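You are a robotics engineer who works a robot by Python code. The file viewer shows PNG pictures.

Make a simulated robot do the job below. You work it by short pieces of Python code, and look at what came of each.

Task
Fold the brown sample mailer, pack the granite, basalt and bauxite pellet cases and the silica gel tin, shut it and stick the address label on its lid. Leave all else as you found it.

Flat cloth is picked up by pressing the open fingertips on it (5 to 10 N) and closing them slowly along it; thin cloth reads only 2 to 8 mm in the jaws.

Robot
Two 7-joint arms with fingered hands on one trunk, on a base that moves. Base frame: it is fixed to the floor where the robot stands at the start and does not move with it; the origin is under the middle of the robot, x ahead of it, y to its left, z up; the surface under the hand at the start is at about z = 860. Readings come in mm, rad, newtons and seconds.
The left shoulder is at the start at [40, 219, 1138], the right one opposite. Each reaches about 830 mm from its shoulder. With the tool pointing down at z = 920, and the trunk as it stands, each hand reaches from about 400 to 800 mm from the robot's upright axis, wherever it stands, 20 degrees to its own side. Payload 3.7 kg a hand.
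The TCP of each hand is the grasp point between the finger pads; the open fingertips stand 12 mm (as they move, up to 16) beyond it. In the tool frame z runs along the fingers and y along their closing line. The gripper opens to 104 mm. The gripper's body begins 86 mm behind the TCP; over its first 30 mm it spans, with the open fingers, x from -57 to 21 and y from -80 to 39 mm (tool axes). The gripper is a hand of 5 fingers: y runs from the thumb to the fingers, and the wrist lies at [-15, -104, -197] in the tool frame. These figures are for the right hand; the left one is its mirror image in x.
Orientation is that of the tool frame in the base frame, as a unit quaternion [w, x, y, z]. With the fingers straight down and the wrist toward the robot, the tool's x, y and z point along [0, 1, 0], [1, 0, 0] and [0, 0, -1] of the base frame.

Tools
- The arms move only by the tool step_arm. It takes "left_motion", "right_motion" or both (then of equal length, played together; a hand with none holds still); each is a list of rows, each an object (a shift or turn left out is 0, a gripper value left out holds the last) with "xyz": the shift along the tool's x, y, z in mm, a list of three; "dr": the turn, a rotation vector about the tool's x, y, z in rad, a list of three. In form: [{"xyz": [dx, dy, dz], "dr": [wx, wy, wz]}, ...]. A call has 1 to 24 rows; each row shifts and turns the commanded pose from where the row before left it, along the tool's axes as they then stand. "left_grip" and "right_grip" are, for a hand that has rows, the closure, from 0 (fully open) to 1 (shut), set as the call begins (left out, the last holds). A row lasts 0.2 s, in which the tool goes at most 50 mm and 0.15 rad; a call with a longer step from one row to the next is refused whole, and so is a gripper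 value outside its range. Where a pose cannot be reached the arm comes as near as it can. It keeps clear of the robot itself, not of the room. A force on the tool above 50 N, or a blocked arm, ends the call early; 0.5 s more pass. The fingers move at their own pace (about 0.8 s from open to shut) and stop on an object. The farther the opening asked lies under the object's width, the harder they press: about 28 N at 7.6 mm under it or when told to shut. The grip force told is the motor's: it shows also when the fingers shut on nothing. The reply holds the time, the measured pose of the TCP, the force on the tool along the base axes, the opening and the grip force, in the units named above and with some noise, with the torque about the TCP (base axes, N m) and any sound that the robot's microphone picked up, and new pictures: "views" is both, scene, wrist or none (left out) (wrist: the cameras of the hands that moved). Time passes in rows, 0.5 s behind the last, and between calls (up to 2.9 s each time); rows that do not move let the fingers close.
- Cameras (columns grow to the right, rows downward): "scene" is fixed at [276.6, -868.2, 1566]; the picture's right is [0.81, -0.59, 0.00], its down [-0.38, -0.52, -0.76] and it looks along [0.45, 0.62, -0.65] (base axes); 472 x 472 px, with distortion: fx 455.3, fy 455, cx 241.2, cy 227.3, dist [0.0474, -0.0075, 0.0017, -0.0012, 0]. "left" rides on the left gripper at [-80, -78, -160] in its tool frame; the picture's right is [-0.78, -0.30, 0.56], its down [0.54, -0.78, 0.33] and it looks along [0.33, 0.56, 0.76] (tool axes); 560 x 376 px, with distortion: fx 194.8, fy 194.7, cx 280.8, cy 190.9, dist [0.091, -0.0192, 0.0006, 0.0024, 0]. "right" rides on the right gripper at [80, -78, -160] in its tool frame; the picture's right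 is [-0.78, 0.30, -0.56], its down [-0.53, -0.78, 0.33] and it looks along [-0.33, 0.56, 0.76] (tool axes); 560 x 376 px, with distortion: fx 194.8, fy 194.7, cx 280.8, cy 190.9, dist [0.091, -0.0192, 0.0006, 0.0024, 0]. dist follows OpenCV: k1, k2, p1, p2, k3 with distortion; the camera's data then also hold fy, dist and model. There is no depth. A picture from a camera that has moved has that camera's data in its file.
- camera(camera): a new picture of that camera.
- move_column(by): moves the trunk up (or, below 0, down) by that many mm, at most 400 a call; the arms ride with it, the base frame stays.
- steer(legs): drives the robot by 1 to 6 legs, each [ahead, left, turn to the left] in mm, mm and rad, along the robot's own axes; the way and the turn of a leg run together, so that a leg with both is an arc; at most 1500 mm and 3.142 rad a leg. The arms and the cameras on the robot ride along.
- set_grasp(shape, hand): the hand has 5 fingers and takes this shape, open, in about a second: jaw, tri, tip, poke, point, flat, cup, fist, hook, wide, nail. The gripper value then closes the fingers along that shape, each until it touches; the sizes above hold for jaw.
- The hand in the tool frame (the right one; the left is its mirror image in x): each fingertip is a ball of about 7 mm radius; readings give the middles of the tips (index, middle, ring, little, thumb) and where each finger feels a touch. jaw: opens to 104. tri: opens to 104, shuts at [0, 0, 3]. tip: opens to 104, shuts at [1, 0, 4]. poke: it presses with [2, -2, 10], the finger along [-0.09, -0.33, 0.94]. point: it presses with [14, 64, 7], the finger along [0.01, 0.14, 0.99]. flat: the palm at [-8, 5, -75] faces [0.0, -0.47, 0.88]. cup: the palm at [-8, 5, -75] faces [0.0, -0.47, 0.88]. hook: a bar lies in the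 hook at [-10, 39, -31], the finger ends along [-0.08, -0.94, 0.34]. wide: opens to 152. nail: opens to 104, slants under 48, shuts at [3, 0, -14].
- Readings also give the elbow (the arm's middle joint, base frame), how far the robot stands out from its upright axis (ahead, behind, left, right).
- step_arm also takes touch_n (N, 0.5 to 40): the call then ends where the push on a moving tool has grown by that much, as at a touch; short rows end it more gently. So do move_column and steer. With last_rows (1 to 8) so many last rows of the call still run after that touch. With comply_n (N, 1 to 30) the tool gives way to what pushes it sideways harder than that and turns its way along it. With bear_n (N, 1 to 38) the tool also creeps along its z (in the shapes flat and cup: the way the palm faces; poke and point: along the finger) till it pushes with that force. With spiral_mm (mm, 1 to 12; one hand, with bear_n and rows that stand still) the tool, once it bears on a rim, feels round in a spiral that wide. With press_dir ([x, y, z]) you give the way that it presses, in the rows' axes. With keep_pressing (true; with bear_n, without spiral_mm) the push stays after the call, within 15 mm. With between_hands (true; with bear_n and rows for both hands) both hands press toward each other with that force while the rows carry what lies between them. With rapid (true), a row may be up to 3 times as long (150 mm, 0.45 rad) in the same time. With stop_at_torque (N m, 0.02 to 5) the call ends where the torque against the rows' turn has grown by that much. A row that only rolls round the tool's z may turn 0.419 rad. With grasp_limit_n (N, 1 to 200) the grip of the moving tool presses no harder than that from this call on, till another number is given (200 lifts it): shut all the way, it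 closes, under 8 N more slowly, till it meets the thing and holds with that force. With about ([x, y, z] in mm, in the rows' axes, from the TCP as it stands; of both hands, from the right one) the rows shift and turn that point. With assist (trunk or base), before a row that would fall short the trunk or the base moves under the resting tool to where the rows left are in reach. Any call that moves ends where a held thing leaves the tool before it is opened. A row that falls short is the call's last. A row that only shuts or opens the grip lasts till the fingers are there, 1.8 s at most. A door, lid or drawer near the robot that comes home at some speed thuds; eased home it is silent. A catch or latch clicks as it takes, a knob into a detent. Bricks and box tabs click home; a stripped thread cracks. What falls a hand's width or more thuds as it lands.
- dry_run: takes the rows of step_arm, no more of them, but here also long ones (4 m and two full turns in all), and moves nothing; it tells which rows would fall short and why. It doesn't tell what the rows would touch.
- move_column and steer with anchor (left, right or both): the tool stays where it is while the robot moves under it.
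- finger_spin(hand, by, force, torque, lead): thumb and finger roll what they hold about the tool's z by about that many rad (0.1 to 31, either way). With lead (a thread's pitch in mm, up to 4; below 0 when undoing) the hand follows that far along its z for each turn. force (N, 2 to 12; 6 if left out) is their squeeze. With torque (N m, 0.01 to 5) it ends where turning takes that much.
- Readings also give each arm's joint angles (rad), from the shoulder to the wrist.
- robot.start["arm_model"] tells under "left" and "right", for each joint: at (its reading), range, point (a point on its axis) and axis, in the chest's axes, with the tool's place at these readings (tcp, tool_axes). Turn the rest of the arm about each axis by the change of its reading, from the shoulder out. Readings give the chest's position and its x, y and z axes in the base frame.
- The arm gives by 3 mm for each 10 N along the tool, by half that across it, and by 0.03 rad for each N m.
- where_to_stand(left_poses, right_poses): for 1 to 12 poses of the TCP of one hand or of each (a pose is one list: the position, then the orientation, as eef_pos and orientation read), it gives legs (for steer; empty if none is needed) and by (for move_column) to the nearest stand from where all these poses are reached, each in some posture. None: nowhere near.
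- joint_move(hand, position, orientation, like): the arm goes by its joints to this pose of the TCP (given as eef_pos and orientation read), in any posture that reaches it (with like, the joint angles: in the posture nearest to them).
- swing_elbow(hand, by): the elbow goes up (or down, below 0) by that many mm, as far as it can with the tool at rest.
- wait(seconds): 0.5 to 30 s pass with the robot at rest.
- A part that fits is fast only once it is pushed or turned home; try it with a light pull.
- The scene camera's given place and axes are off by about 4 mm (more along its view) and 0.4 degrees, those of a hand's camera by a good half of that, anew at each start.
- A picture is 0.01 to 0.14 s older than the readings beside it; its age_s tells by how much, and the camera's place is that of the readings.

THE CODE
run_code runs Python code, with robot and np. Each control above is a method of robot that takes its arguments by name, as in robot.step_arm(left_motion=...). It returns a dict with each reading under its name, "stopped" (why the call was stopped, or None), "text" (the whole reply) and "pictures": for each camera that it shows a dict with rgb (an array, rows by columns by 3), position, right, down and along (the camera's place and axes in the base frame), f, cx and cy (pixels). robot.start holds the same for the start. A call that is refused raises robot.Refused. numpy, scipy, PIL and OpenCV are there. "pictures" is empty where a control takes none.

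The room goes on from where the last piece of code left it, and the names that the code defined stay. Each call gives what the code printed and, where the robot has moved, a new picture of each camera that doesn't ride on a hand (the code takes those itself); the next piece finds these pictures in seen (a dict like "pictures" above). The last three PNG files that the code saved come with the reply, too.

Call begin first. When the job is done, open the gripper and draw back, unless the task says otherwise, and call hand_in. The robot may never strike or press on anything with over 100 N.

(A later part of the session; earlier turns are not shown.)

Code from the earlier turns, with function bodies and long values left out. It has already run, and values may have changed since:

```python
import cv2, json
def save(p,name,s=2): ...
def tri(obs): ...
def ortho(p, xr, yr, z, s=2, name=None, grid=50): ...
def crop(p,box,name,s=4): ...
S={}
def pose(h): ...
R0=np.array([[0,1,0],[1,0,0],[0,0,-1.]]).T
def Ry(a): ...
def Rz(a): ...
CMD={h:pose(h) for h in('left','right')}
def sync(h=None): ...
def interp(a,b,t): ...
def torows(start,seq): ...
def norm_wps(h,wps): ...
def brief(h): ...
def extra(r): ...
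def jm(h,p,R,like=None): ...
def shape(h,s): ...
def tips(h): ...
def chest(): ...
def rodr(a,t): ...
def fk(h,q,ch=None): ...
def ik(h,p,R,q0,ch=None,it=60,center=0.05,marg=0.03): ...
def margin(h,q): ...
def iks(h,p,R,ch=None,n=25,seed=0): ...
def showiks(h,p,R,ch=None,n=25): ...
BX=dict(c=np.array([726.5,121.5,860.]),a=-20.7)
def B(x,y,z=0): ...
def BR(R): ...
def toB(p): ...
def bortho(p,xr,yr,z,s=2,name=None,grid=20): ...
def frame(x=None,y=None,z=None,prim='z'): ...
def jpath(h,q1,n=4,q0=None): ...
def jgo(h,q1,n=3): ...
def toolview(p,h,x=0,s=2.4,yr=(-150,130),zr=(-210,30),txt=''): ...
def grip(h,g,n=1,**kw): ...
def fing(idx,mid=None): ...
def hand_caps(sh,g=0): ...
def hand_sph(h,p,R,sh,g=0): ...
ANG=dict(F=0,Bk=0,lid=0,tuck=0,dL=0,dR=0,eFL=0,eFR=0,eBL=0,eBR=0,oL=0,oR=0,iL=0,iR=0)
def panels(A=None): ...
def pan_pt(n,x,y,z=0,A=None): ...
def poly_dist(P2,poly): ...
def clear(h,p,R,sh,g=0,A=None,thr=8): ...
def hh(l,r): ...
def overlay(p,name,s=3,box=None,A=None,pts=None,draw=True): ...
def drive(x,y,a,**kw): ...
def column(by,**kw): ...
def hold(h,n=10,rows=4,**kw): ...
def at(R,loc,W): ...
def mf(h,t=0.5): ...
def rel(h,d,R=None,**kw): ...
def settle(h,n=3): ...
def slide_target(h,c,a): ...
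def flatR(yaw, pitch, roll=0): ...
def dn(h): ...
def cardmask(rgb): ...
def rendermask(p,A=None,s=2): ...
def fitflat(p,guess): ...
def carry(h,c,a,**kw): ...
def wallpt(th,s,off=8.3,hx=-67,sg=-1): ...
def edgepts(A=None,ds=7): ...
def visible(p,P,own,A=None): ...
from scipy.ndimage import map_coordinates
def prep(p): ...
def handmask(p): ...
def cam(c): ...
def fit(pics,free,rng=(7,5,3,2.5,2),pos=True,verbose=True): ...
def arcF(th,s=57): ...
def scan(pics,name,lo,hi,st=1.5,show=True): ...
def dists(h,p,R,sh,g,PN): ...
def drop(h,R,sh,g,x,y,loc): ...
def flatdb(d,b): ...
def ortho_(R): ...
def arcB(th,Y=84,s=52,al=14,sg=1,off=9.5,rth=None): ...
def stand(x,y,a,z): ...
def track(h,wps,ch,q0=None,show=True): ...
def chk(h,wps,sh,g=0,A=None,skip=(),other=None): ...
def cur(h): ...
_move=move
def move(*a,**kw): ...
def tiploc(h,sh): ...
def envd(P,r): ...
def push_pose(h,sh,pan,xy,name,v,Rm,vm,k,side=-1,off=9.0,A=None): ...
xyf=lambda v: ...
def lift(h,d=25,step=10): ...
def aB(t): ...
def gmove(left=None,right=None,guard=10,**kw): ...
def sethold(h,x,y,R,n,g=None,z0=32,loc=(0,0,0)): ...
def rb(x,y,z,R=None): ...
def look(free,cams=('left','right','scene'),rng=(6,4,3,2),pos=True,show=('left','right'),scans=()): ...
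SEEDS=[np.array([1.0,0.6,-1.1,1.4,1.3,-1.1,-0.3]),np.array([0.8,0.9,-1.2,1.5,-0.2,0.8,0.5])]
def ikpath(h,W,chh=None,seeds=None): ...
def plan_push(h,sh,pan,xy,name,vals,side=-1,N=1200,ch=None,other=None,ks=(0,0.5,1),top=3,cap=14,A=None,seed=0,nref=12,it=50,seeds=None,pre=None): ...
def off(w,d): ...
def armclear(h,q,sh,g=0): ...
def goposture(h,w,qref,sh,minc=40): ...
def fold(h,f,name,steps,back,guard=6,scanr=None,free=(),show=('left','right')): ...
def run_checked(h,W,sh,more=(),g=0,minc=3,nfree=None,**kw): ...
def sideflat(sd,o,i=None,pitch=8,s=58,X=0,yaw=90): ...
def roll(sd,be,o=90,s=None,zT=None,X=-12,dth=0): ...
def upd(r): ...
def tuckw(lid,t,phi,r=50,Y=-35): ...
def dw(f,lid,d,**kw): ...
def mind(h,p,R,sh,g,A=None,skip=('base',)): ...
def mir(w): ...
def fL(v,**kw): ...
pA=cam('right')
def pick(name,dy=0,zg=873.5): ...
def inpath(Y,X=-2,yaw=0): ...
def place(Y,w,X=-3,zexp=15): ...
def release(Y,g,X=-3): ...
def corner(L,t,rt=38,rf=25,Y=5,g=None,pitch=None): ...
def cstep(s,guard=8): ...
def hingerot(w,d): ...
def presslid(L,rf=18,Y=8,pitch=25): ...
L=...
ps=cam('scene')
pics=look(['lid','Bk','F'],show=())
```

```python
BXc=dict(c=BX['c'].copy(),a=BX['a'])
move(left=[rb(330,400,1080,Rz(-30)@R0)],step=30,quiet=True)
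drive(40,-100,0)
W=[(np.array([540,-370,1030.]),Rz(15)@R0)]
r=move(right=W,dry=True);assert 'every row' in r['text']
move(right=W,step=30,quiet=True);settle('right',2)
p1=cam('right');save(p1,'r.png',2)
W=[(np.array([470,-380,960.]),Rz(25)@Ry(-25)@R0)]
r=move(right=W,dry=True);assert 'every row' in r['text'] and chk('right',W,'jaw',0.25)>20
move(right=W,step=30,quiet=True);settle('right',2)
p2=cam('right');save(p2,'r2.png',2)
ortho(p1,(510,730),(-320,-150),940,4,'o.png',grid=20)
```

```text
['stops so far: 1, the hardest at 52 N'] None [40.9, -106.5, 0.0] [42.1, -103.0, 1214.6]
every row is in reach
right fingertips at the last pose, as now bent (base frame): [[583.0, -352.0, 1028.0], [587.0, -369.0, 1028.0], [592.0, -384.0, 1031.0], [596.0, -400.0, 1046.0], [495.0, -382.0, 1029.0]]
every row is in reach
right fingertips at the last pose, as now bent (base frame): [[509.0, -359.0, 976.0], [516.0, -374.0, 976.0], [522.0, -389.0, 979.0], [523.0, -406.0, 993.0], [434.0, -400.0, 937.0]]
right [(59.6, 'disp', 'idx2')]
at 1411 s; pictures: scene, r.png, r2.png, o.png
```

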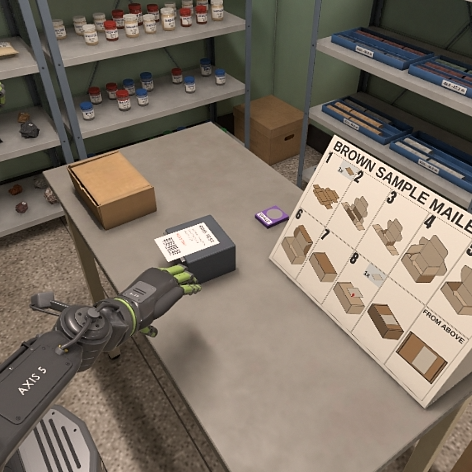

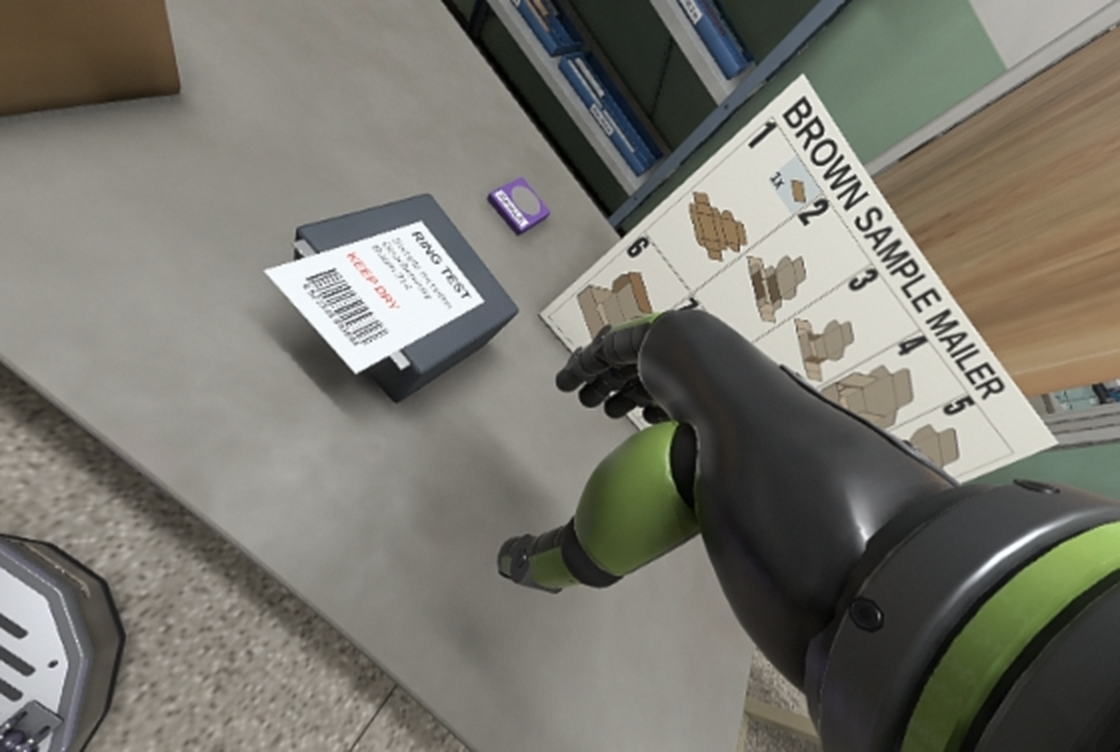

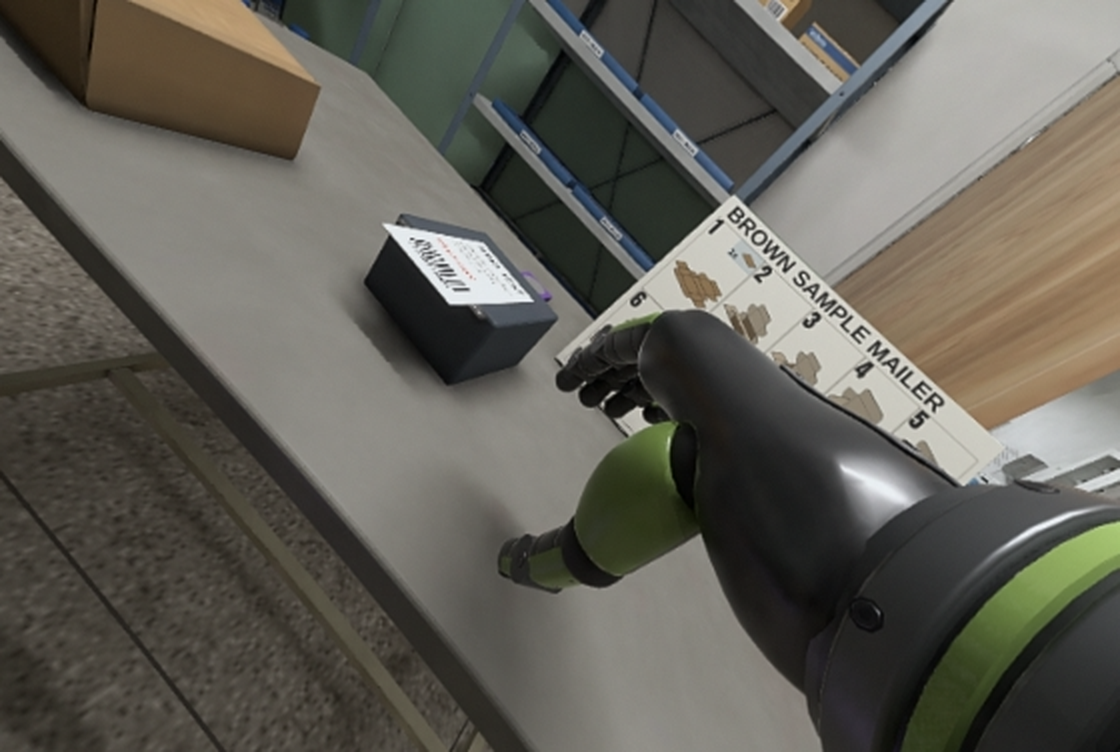

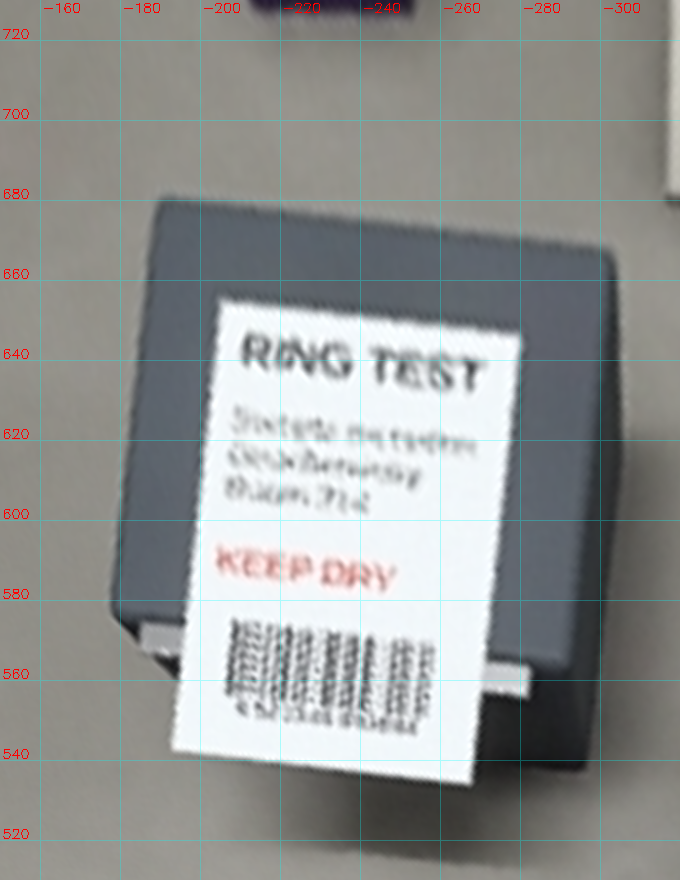

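```python
def quadfit(p,guess,thr=None,s=6):
    # refine the 4 corners of a bright quad; guess in px
    g=np.array(guess,float);im=p['rgb'].astype(np.float32).mean(2);L=[]
    c=g.mean(0)
    for a,b in zip(g,np.roll(g,-1,0)):
        t=(b-a)/np.linalg.norm(b-a);n=np.array([-t[1],t[0]]);n*=np.sign(n@(a-c));pts=[]
        for u in np.linspace(0.08,0.92,25):
            o=np.arange(-3,3.01,0.1);X=a+(b-a)*u+o[:,None]*n;v=map_coordinates(im,[X[:,1],X[:,0]],order=3);d=-np.gradient(v);j=d.argmax();pts.append(X[j])
        pts=np.array(pts);vx,vy,x0,y0=cv2.fitLine(pts.astype(np.float32),cv2.DIST_HUBER,0,0.01,0.01).ravel();L.append((np.array([x0,y0]),np.array([vx,vy])))
    out=[]
    for i in range(4):
        (a,u),(b,v)=L[i-1],L[i];k=np.linalg.solve(np.c_[u,-v],b-a);out.append(a+u*k[0])
    return np.array(out)
ps=cam('scene')
q1=quadfit(p1,np.array([(264,270),(421,221),(485,301),(356,373)])/2-0.25)
q2=quadfit(p2,np.array([(383,223),(482,241),(535,302),(449,305)])/2-0.25)
q3=quadfit(ps,np.array([(616,956),(811,888),(879,971),(673,1046)])/4-0.4)
LC=[]
for i in range(4):
    X,e=tri([(p1,*q1[i]),(p2,*q2[i]),(ps,*q3[i])]);X2,e2=tri([(p1,*q1[i]),(p2,*q2[i])]);LC.append(X);print(X.round(1),e,X2.round(1))
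LC=np.array(LC);print([np.linalg.norm(LC[i]-LC[i-1]).round(1) for i in range(4)])
crop(ps,(330,255,472,400),'s.png',7)
crop(pA,(255,60,390,180),'a.png',7)
```

```text
[ 543.2 -191.1  937. ] [array([-0.8, -0. ]), array([ 0.2, -0.2]), array([0.3, 0.1])] [ 544.  -190.8  936.2]
[ 656.  -204.4  937.7] [array([-0.4,  0.1]), array([ 0.2, -0. ]), array([ 0.2, -0.1])] [ 657.3 -203.9  936.9]
[ 647.3 -280.3  937.7] [array([-0.3,  0.3]), array([ 0.1, -0.1]), array([ 0.2, -0.2])] [ 648.7 -280.   937. ]
[ 534.5 -267.3  937.1] [array([-0.3,  0.2]), array([ 0. , -0.4]), array([0.2, 0.1])] [ 535.2 -267.2  936.2]
[np.float64(76.6), np.float64(113.6), np.float64(76.4), np.float64(113.6)]
at 1411 s; pictures: s.png, a.png
```

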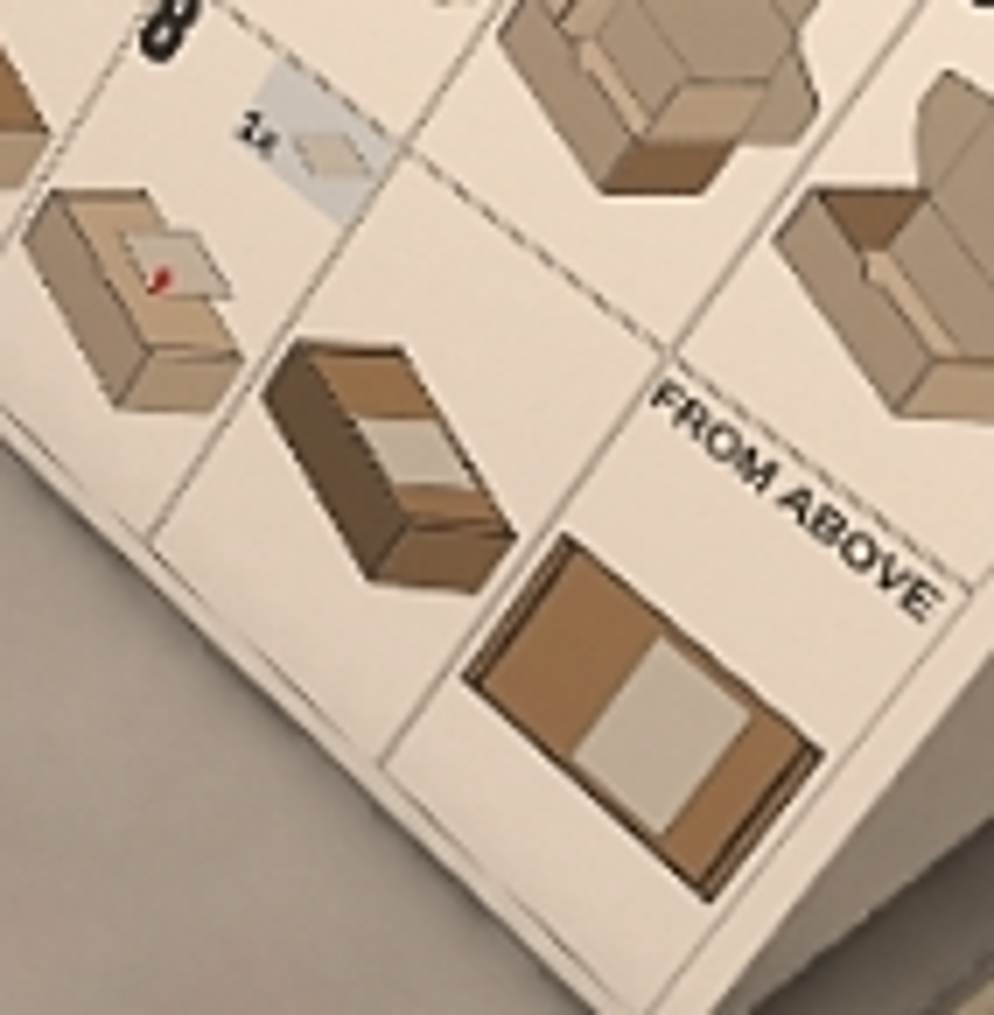

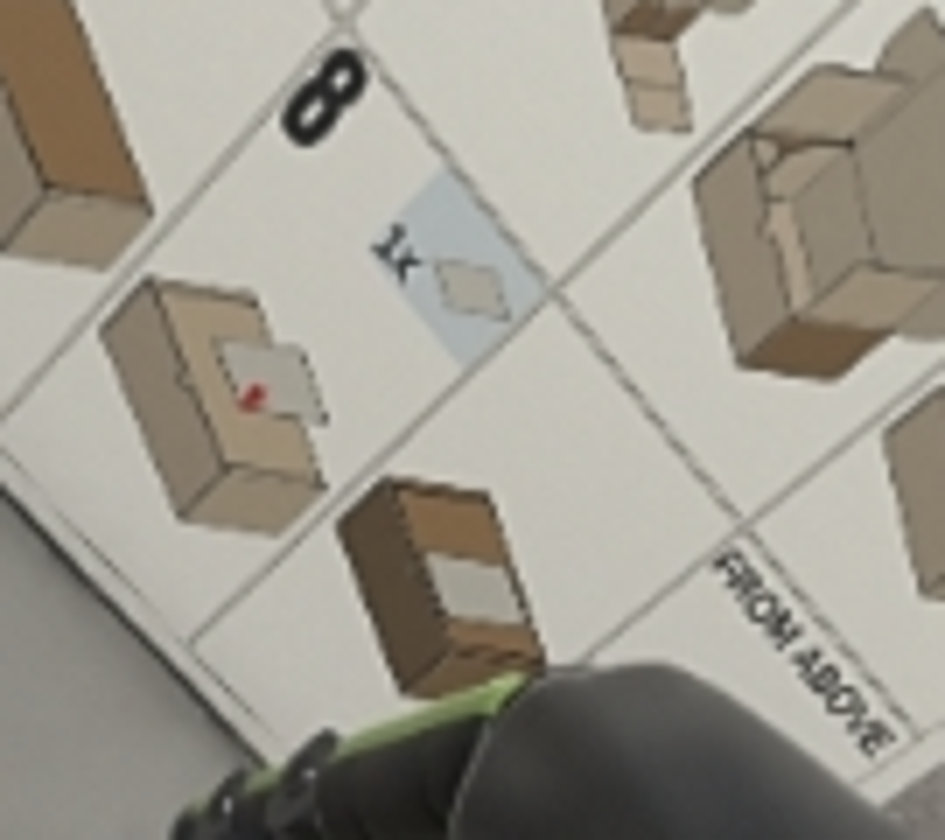

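```python
H=cv2.getPerspectiveTransform(np.float32([(563,533),(825,752),(709,903),(461,678)]),np.float32([(68,106),(68,-106),(-69,-106),(-69,106)]))
print(cv2.perspectiveTransform(np.float32([[(660,634),(752,712),(665,838),(572,757)]]),H).round(1))
E0=(LC[0]+LC[3])/2;dv=(LC[1]+LC[2])/2-E0;dv[2]=0;dv/=np.linalg.norm(dv);la=np.degrees(np.arctan2(dv[1],dv[0]));print(E0,la)
Rp=Rz(la)@Ry(-87)@R0
wp=at(Rp,(0,0,3.5),E0+dv*10);wpa=(wp[0]-dv*60,Rp)
Rd=BR(Ry(-77)@R0);wd=at(Rd,(0,0,3.5),B(-50,-22,100))
Rlp=BR(Rz(-80)@Ry(-15)@R0);wlp=(B(35,-22,88),Rlp)
c,Rc_=chest()
for dx in (-60,0):
  for dy in (0,80):
    for dz in (0,-100,-180):
      ch=(c+[dx,dy,dz],Rc_)
      o=[round(ikpath('right',[wpa,wp,(wp[0]+[0,0,80],Rp),wd],ch,seeds=[s])[0],2) for s in [np.array(S['right_joint angles'])]+SEEDS]
      print(dx,dy,dz,o,round(ikpath('left',[wlp],ch,seeds=[np.array(S['left_joint angles'])])[0],2))
print(S['trunk travel left (down, up)'],S['right_joint angles'])
P,r,nm=hand_sph('right',*wp,'jaw',0.8);t,d=envd(P,r);print(t.min(),nm[t.argmin()])
print(clear('right',*wd,'jaw',0.9,{'lid':92.5,'tuck':88},thr=15))
```

```text
[[[ 56.7  16.3]
  [ 56.4 -57.7]
  [-55.1 -61.5]
  [-56.6  15.4]]]
[ 538.8  -229.19  937.04] -6.652065683057499
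-60 0 0 [np.float64(0.09), -1, -1] 0.6
-60 0 -100 [np.float64(0.13), -1, np.float64(0.03)] 0.49
-60 0 -180 [np.float64(0.12), np.float64(0.06), -1] 0.39
-60 80 0 [np.float64(0.35), np.float64(0.03), np.float64(0.11)] 0.71
-60 80 -100 [np.float64(0.37), -1, np.float64(0.04)] 0.59
-60 80 -180 [np.float64(0.35), np.float64(0.07), -1] 0.49
0 0 0 [np.float64(0.14), np.float64(0.03), np.float64(0.03)] 0.71
0 0 -100 [np.float64(0.15), -1, np.float64(0.03)] 0.57
0 0 -180 [np.float64(0.11), np.float64(0.05), -1] 0.45
0 80 0 [np.float64(0.39), np.float64(0.03), np.float64(0.15)] 0.8
0 80 -100 [np.float64(0.37), -1, np.float64(0.03)] 0.66
0 80 -180 [np.float64(0.2), np.float64(0.2), -1] 0.54
[-452.0, 19.0] [0.923, 1.548, -1.395, 2.238, 0.176, -0.311, 1.201]
9.85326153794103 wrist
{'F': ('th1', 0.6), 'lid': ('th2', 9.1), 'tuck': ('th2', 9.1)}
at 1411 s; pictures: none, as the robot has not moved
```

```python
move(right=[(np.array([440,-340,1010.]),Rz(10)@Ry(-35)@R0)],step=25,quiet=True)
drive(40,-25,0);sync()
shape('right','tri')
wpa=(wp[0]-dv*55,Rp)
W=[(wpa[0]+[-10,0,50],Rz(la)@Ry(-70)@R0),wpa]
c=chk('right',W,'jaw',0.75,other=cur('left'));r=move(right=W+[wp,(wp[0]+[0,0,80],Rp),wd],dry=True);assert c>10 and 'every row' in r['text']
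move(right=W,step=20,rg=0.75,quiet=True);settle('right',3)
p3=cam('right');overlay(p3,'r.png',5,(180,100,400,300),pts=np.vstack([LC,tips('right')]),draw=False)
print(tips('right').round(1),S['right_joint angles'],S['right_elbow'])
```

```text
!! off right [  6.5 -11.5 -12.4]
Traceback (most recent call last):
  File "code171", line 1, in <module>
    move(right=[(np.array([440,-340,1010.]),Rz(10)@Ry(-35)@R0)],step=25,quiet=True)
    ~~~~^^^^^^^^^^^^^^^^^^^^^^^^^^^^^^^^^^^^^^^^^^^^^^^^^^^^^^^^^^^^^^^^^^^^^^^^^^^
  File "code48", line 5, in move
    if not kw.get('dry') and ('out of reach' in r['text'] or (r['stopped'] and 'touch_n' not in kw)): raise RuntimeError('move fell short: '+' | '.join(extra(r)))
                                                                                                      ^^^^^^^^^^^^^^^^^^^^^^^^^^^^^^^^^^^^^^^^^^^^^^^^^^^^^^^^^^^^
RuntimeError: move fell short: right hand out of reach, approached as far as the arm can: row 3 (row 3: joint 4 at its end (1 is at the shoulder); short by 19.0 mm and 0.087 rad) | right joints allow a turn about the tool's z of: [0.0, -0.524] | stops so far: 1, the hardest at 52 N
at 1412 s; pictures: scene
```

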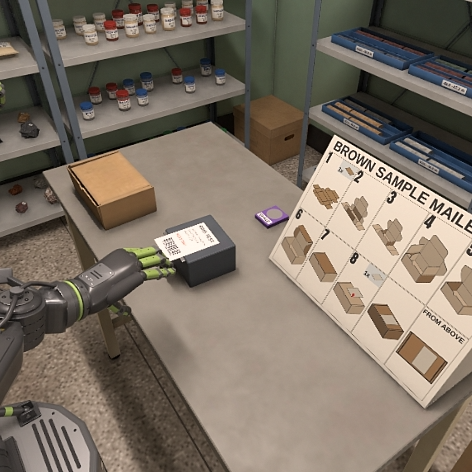

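```python
print(tips('right').round())
drive(35,-25,0);sync()
shape('right','tri')
wpa=(wp[0]-dv*55,Rp)
W=[(wpa[0]+[-5,-10,35],Rz(la)@Ry(-65)@R0),wpa]
c=chk('right',W,'jaw',0.75,other=cur('left'));r=move(right=W+[wp,(wp[0]+[0,0,80],Rp),wd],dry=True);assert c>10 and 'every row' in r['text']
grip('right',0.75,3)
move(right=W,step=20,quiet=True);settle('right',3)
p3=cam('right');overlay(p3,'r.png',5,(180,100,400,300),pts=np.vstack([LC,tips('right')]),draw=False)
print(tips('right').round(1),S['right_joint angles'],S['right_elbow'])
```

```text
[[ 485. -336. 1019.]
 [ 489. -352. 1020.]
 [ 491. -368. 1022.]
 [ 487. -386. 1034.]
 [ 409. -360.  969.]]
['stops so far: 1, the hardest at 52 N'] None [35.6, -24.8, -0.004] [34.9, -22.0, 1214.9]
['stops so far: 1, the hardest at 52 N'] [[9.2, 58.9, 3.6], [-9.0, 58.0, 4.1], [-24.4, -6.5, -51.7], [-35.7, -9.1, -56.7], [0.0, -59.2, 2.1]]
right [(48.6, 'disp', 'th2'), (33.1, 'table', 'th0')]
every row is in reach
right fingertips at the last pose, as now bent (base frame): [[527.0, 73.0, 1020.0], [527.0, 55.0, 1018.0], [458.0, 41.0, 968.0], [452.0, 30.0, 967.0], [499.0, 66.0, 905.0]]
[[ 498.1 -215.5  957.2]
 [ 495.9 -233.6  956.7]
 [ 434.5 -241.9  932.7]
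 [ 425.2 -253.2  932.1]
 [ 494.1 -224.1  916.3]] [0.506, 0.752, -1.55, 1.719, -1.588, -1.676, 2.121] [192.9, -446.5, 1000.0]
at 1420 s; pictures: scene, r.png
```

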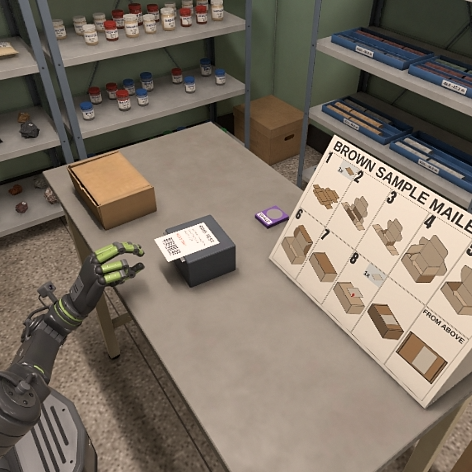

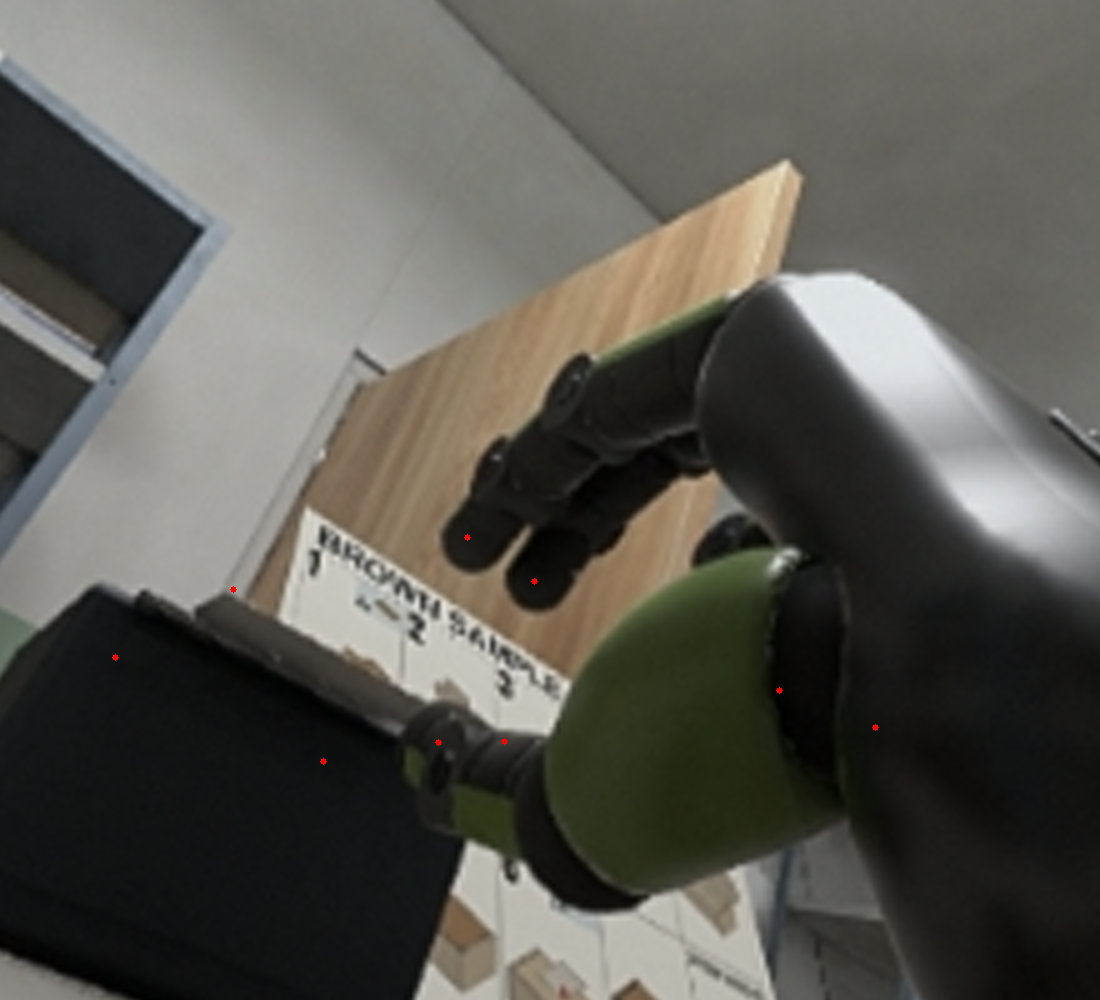

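```python
gmove(right=[(wp[0]-dv*15,Rp),wp],guard=2.5,step=4)
print(brief('right'),tips('right')[[0,1,4]].round(1))
e=pose('right')[0]-wp[0]
grip('right',0.88,3)
r=grip('right',1,5,grasp_limit_n=8);print(mf('right'),S['right_finger_gap'],S['right_grasp_force'])
p3=cam('right');crop(p3,(180,100,400,300),'r.png',5);crop(cam('scene'),(110,195,250,305),'s.png',7)
```

```text
R p=[ 544.3 -230.4  935.9] err=[-1.  -0.5 -1.3] rerr=0.3 F=[0.1, -1.0, -0.3] gap=27.2 gf=0.0 [[ 550.6 -222.3  956.2]
 [ 548.3 -240.3  955.7]
 [ 546.7 -230.8  915.3]]
(array([ 0.02, -0.15, -0.11]), [[9.2, 1.3, 3.6], [-9.4, 1.3, 4.0], None, None, [-0.4, -0.5, 2.3]]) 0.0 7.9
at 1427 s; pictures: scene, r.png, s.png
```

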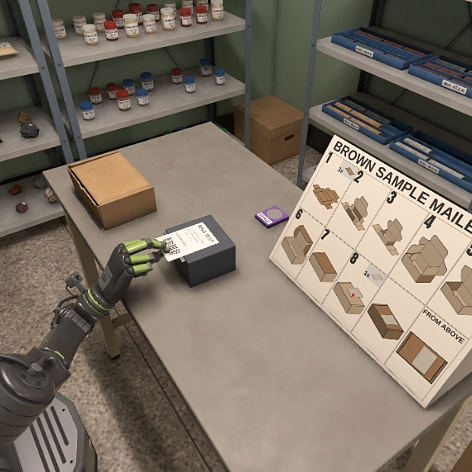

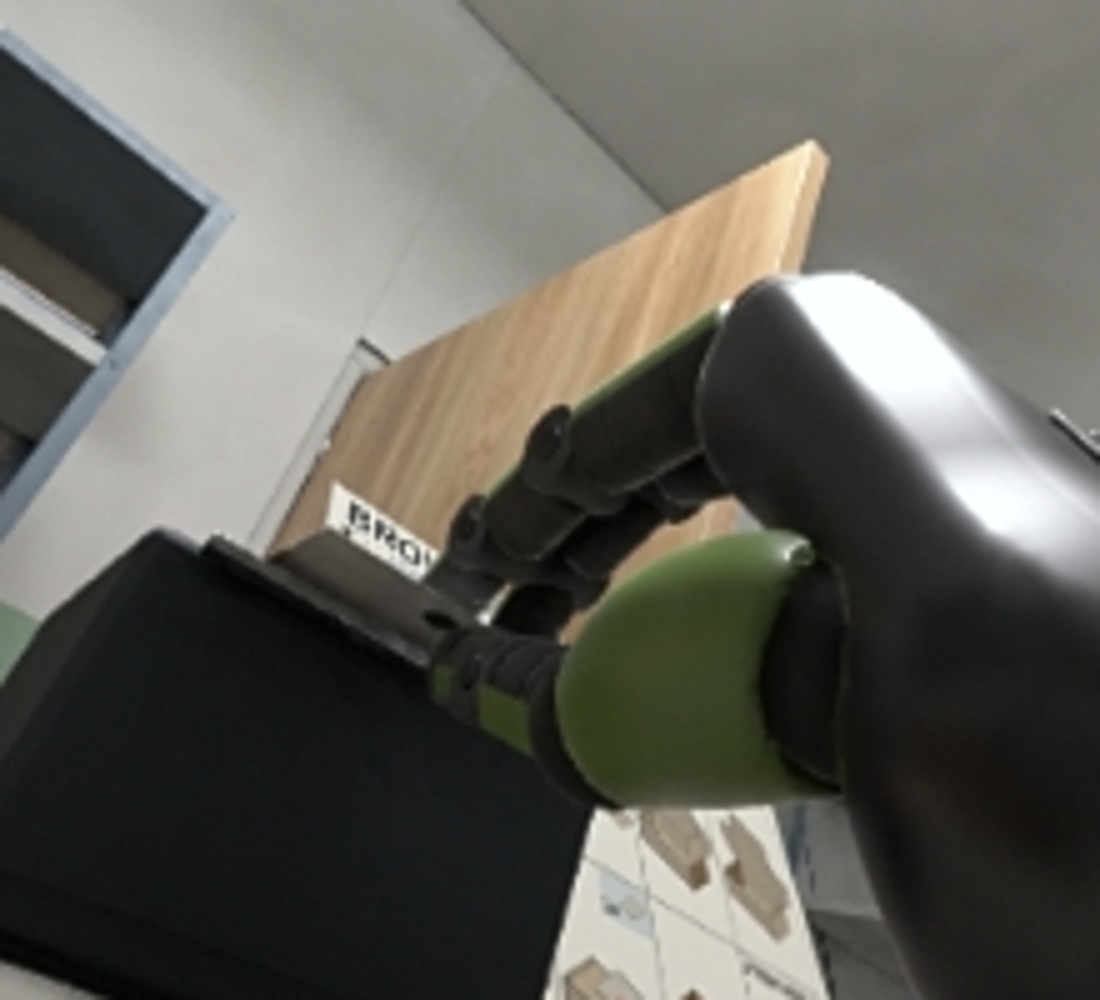

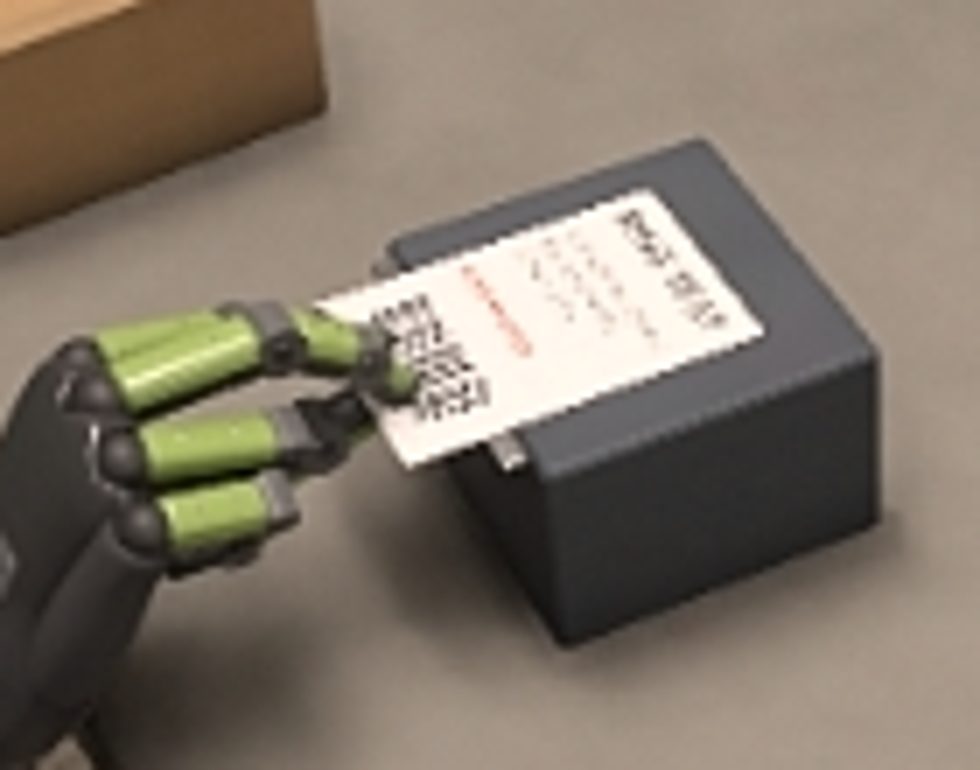

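```python
for k in range(2):
    r=_move(right=[(CMD['right'][0]+[0,0,5],None)],step=1.5,touch_n=4,quiet=True);print(r['stopped'],mf('right'))
    if r['stopped']:break
p3=cam('right');crop(p3,(180,100,400,300),'r.png',5);crop(cam('scene'),(110,195,250,305),'s.png',7)
save(cam('left'),'l.png',2)
```

```text
None (array([-0.3 ,  0.16,  0.35]), [[9.2, 0.8, 4.0], [-9.2, 1.6, 4.4], None, None, [-0.6, -0.2, 3.2]])
None (array([ 0.01, -0.01, -0.42]), [[9.1, 0.6, 3.9], [-9.3, 1.7, 4.1], None, None, [0.1, 0.0, 3.3]])
at 1431 s; pictures: scene, r.png, s.png, l.png
```

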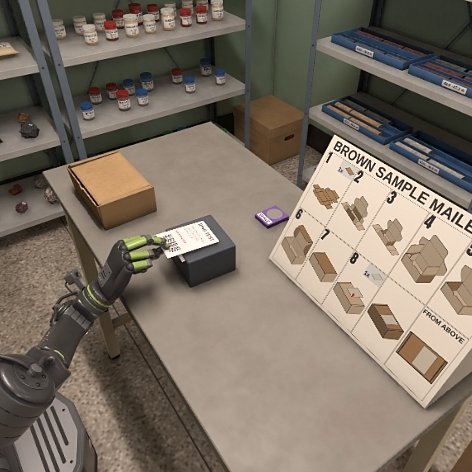

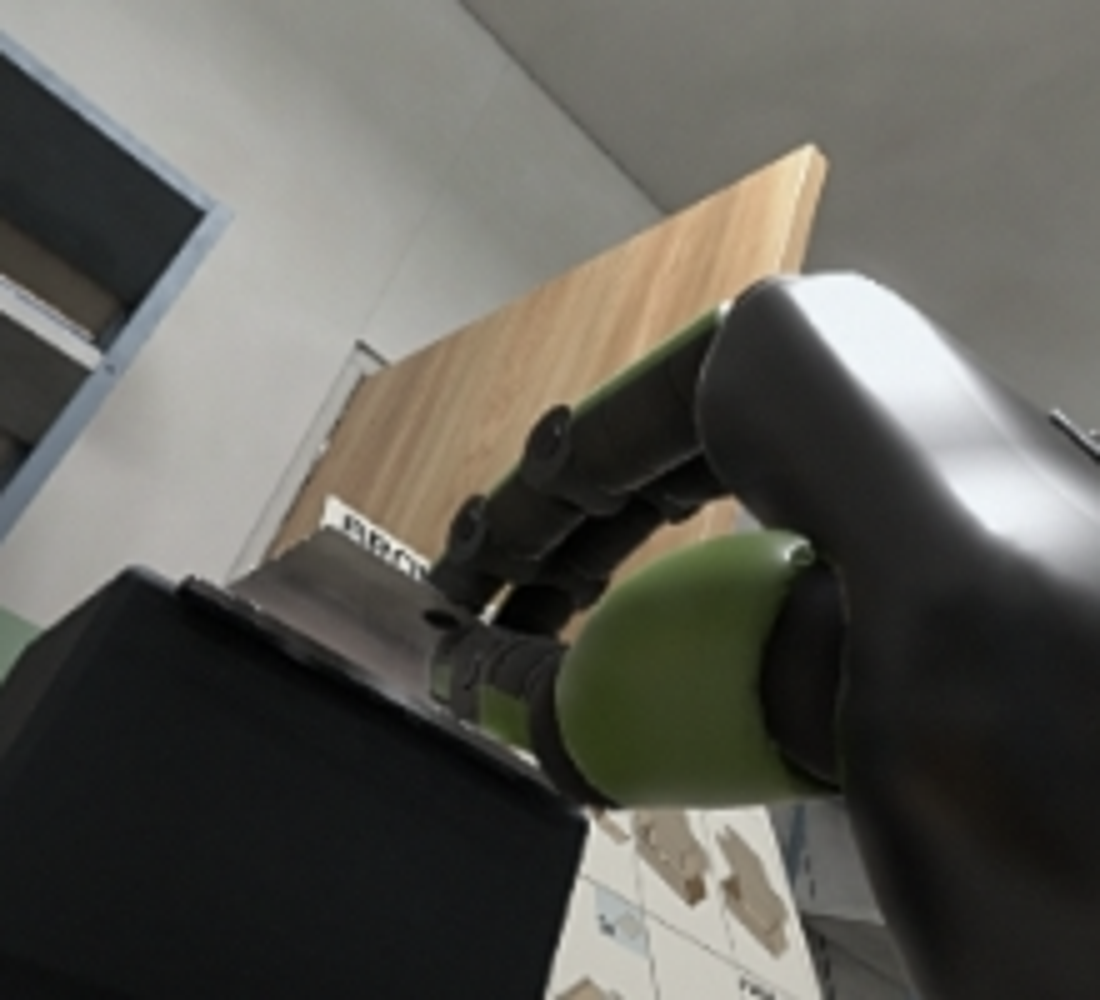

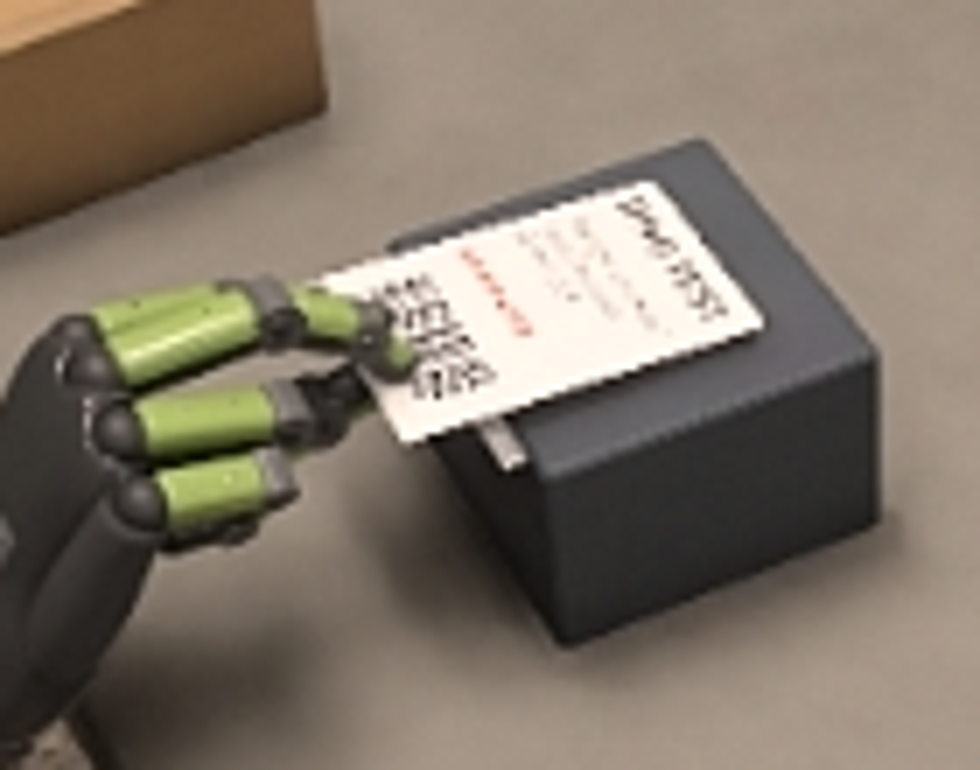

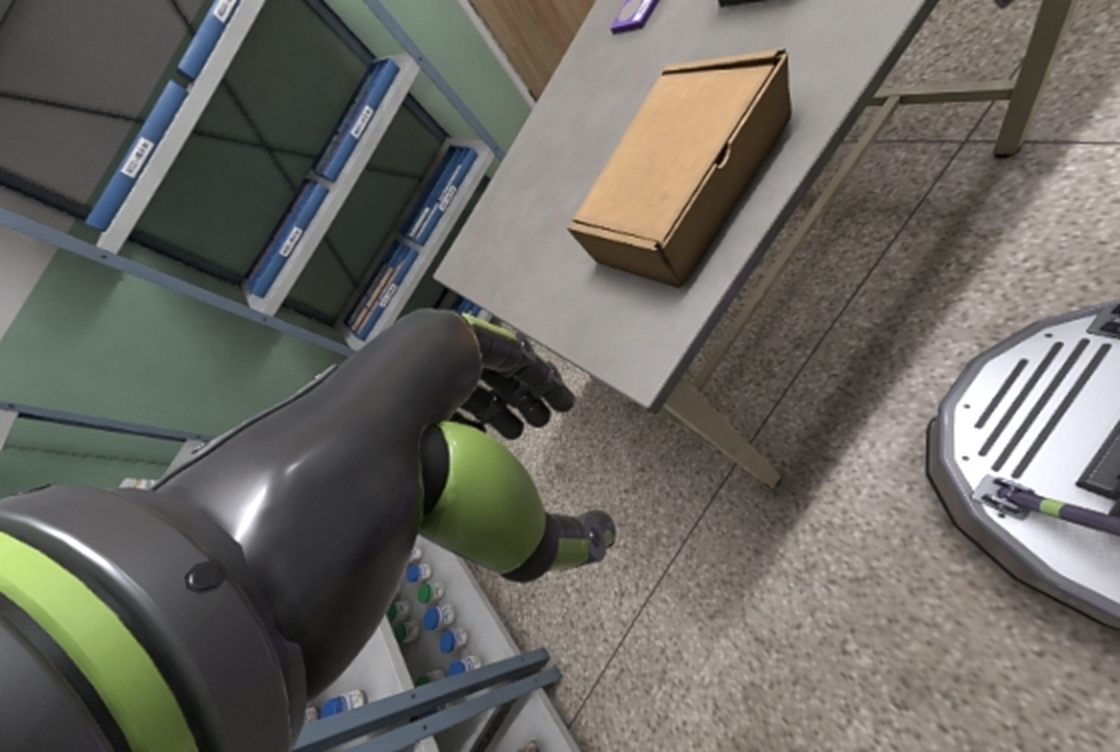

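```python
gmove(right=[(CMD['right'][0]+[0,0,25],None)],step=3,guard=4);print(mf('right'))
gmove(right=[(CMD['right'][0]+[-5,0,55],None)],step=6,guard=4);print(mf('right'))
Rlp=BR(Rz(-85)@Ry(-20)@R0)
W=[(B(20,170,200),Rlp)]
c=chk('left',W,'jaw',0.6,other=cur('right'));r=move(left=W,dry=True);assert c>20 and 'every row' in r['text']
move(left=W,step=30,quiet=True);settle('left',2)
pl=cam('left');save(pl,'l.png',2);p3=cam('right');crop(p3,(180,100,400,300),'r.png',5);ps=cam('scene');crop(ps,(110,165,250,305),'s.png',7)
```

```text
(array([ 0.12,  0.49, -0.1 ]), [[8.8, 1.3, 3.7], [-9.0, 0.1, 3.9], None, None, [0.3, 0.3, 2.8]])
(array([-0.41, -0.02, -0.08]), [[9.0, 0.9, 3.8], [-9.6, 0.6, 4.2], None, None, [-0.2, 0.6, 3.1]])
left [(128.2, 'oL', 'mid2')]
every row is in reach
left fingertips at the last pose, as now bent (base frame): [[585.0, 223.0, 1068.0], [602.0, 224.0, 1068.0], [618.0, 226.0, 1071.0], [633.0, 230.0, 1083.0], [587.0, 286.0, 1046.0]]
at 1440 s; pictures: scene, l.png, r.png, s.png
```

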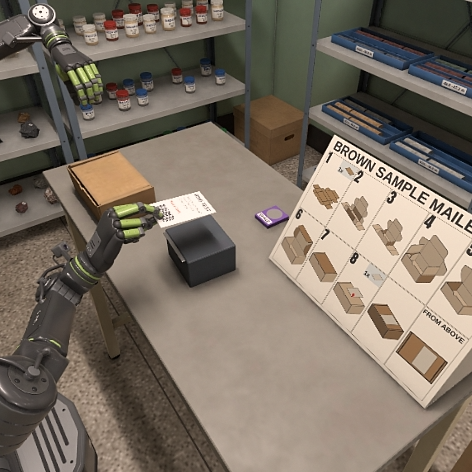

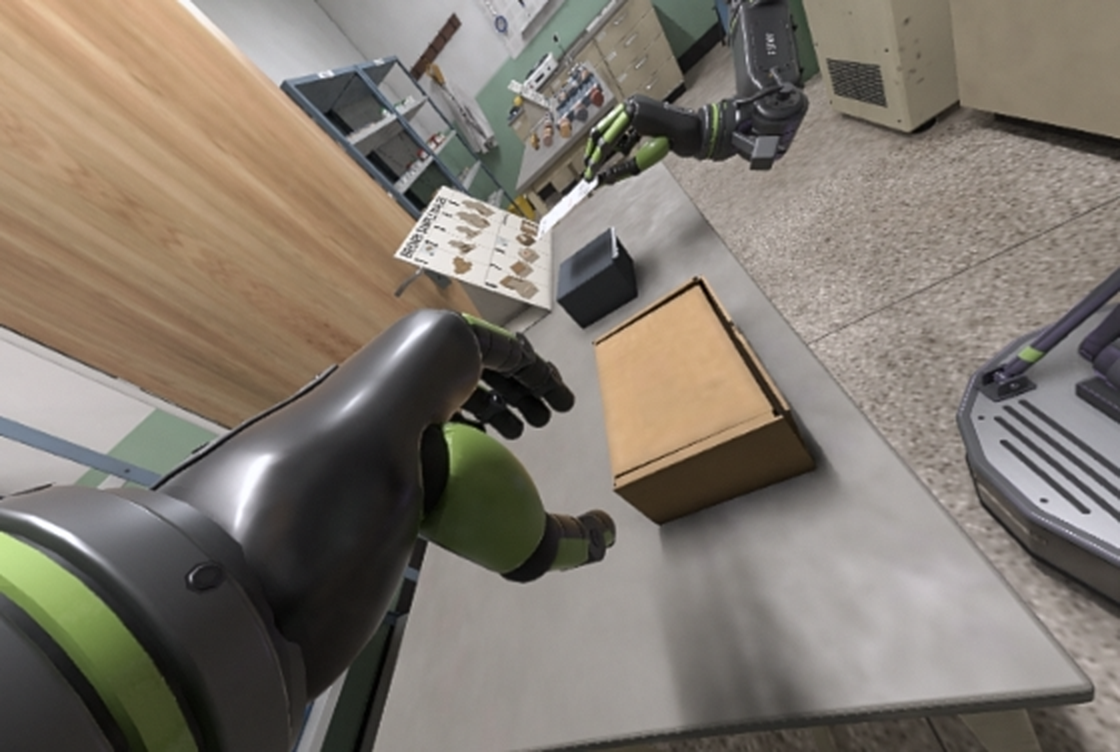

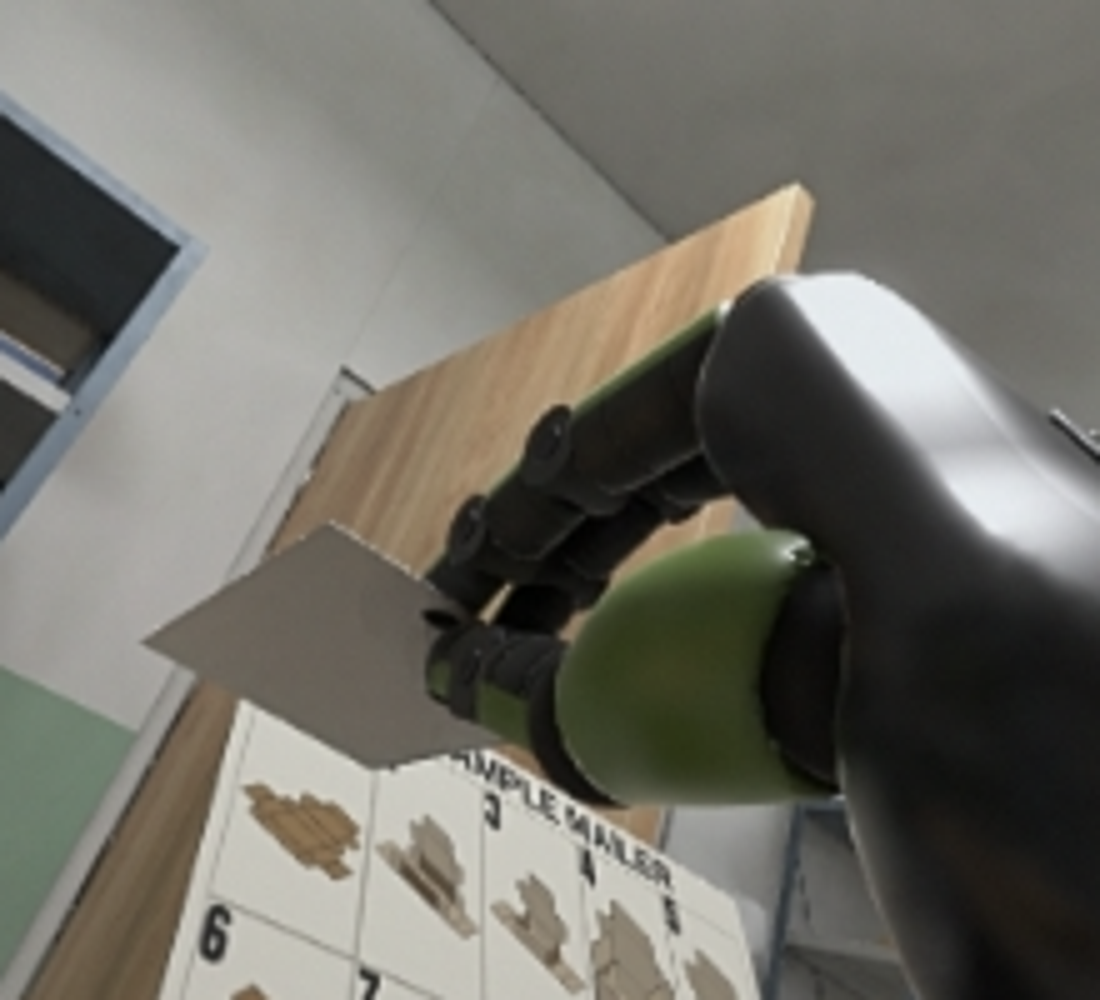

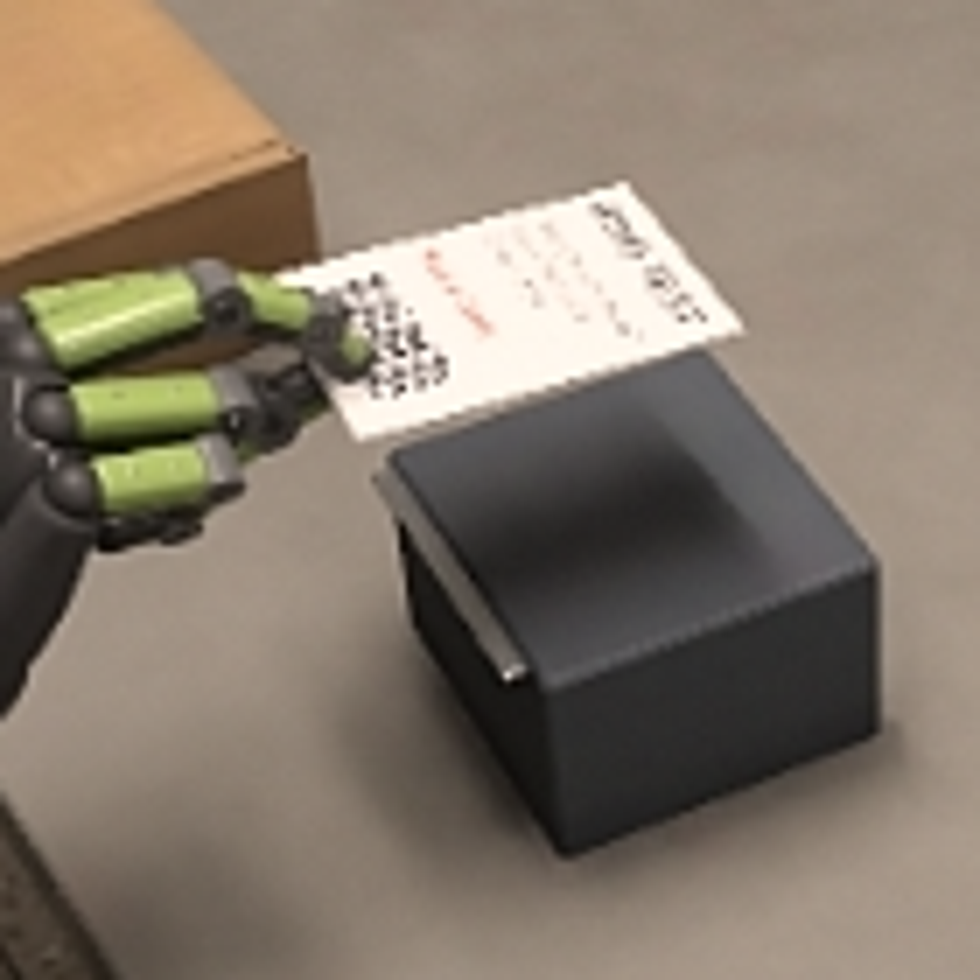

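```python
cr=np.array([(331,520),(143,642),(376,771)])/5+[180,100]-0.4   # near-left, far-left, far-right
cs=np.array([(272,272),(626,181),(745,332),(358,442)])/7+[110,165]-0.43
p,R=pose('right')
LT=[]
for i in range(3):
    X,e=tri([(p3,*cr[i]),(ps,*cs[i])]);LT.append(R.T@(X-p));print(X.round(1),LT[-1].round(1),e)
LT=np.array(LT);print(np.linalg.norm(LT[1]-LT[0]),np.linalg.norm(LT[2]-LT[1]))
print('expected',((LC-wp[0]-e_ if False else LC-wp[0])@Rp).round(1))
crop(pl,(255,70,335,130),'l.png',10)
```

```text
[ 544.4 -191.8 1029.1] [40.4  2.4 -0.9] [array([-0. , -0.1]), array([0. , 0.1])]
[ 652.4 -202.2 1020.4] [ 43.3  -0.5 107.9] [array([-0. , -0.3]), array([0.1, 0.2])]
[ 643.6 -277.9 1017.8] [-32.9  -3.  108.5] [array([0.1, 0.3]), array([-0. , -0.2])]
108.8506313868764 76.25994882101983
expected [[ 38.3  -0.5  -6.6]
 [ 38.2   6.  106.9]
 [-38.2   6.1 107. ]
 [-38.3  -0.5  -6.4]]
at 1440 s; pictures: l.png
```

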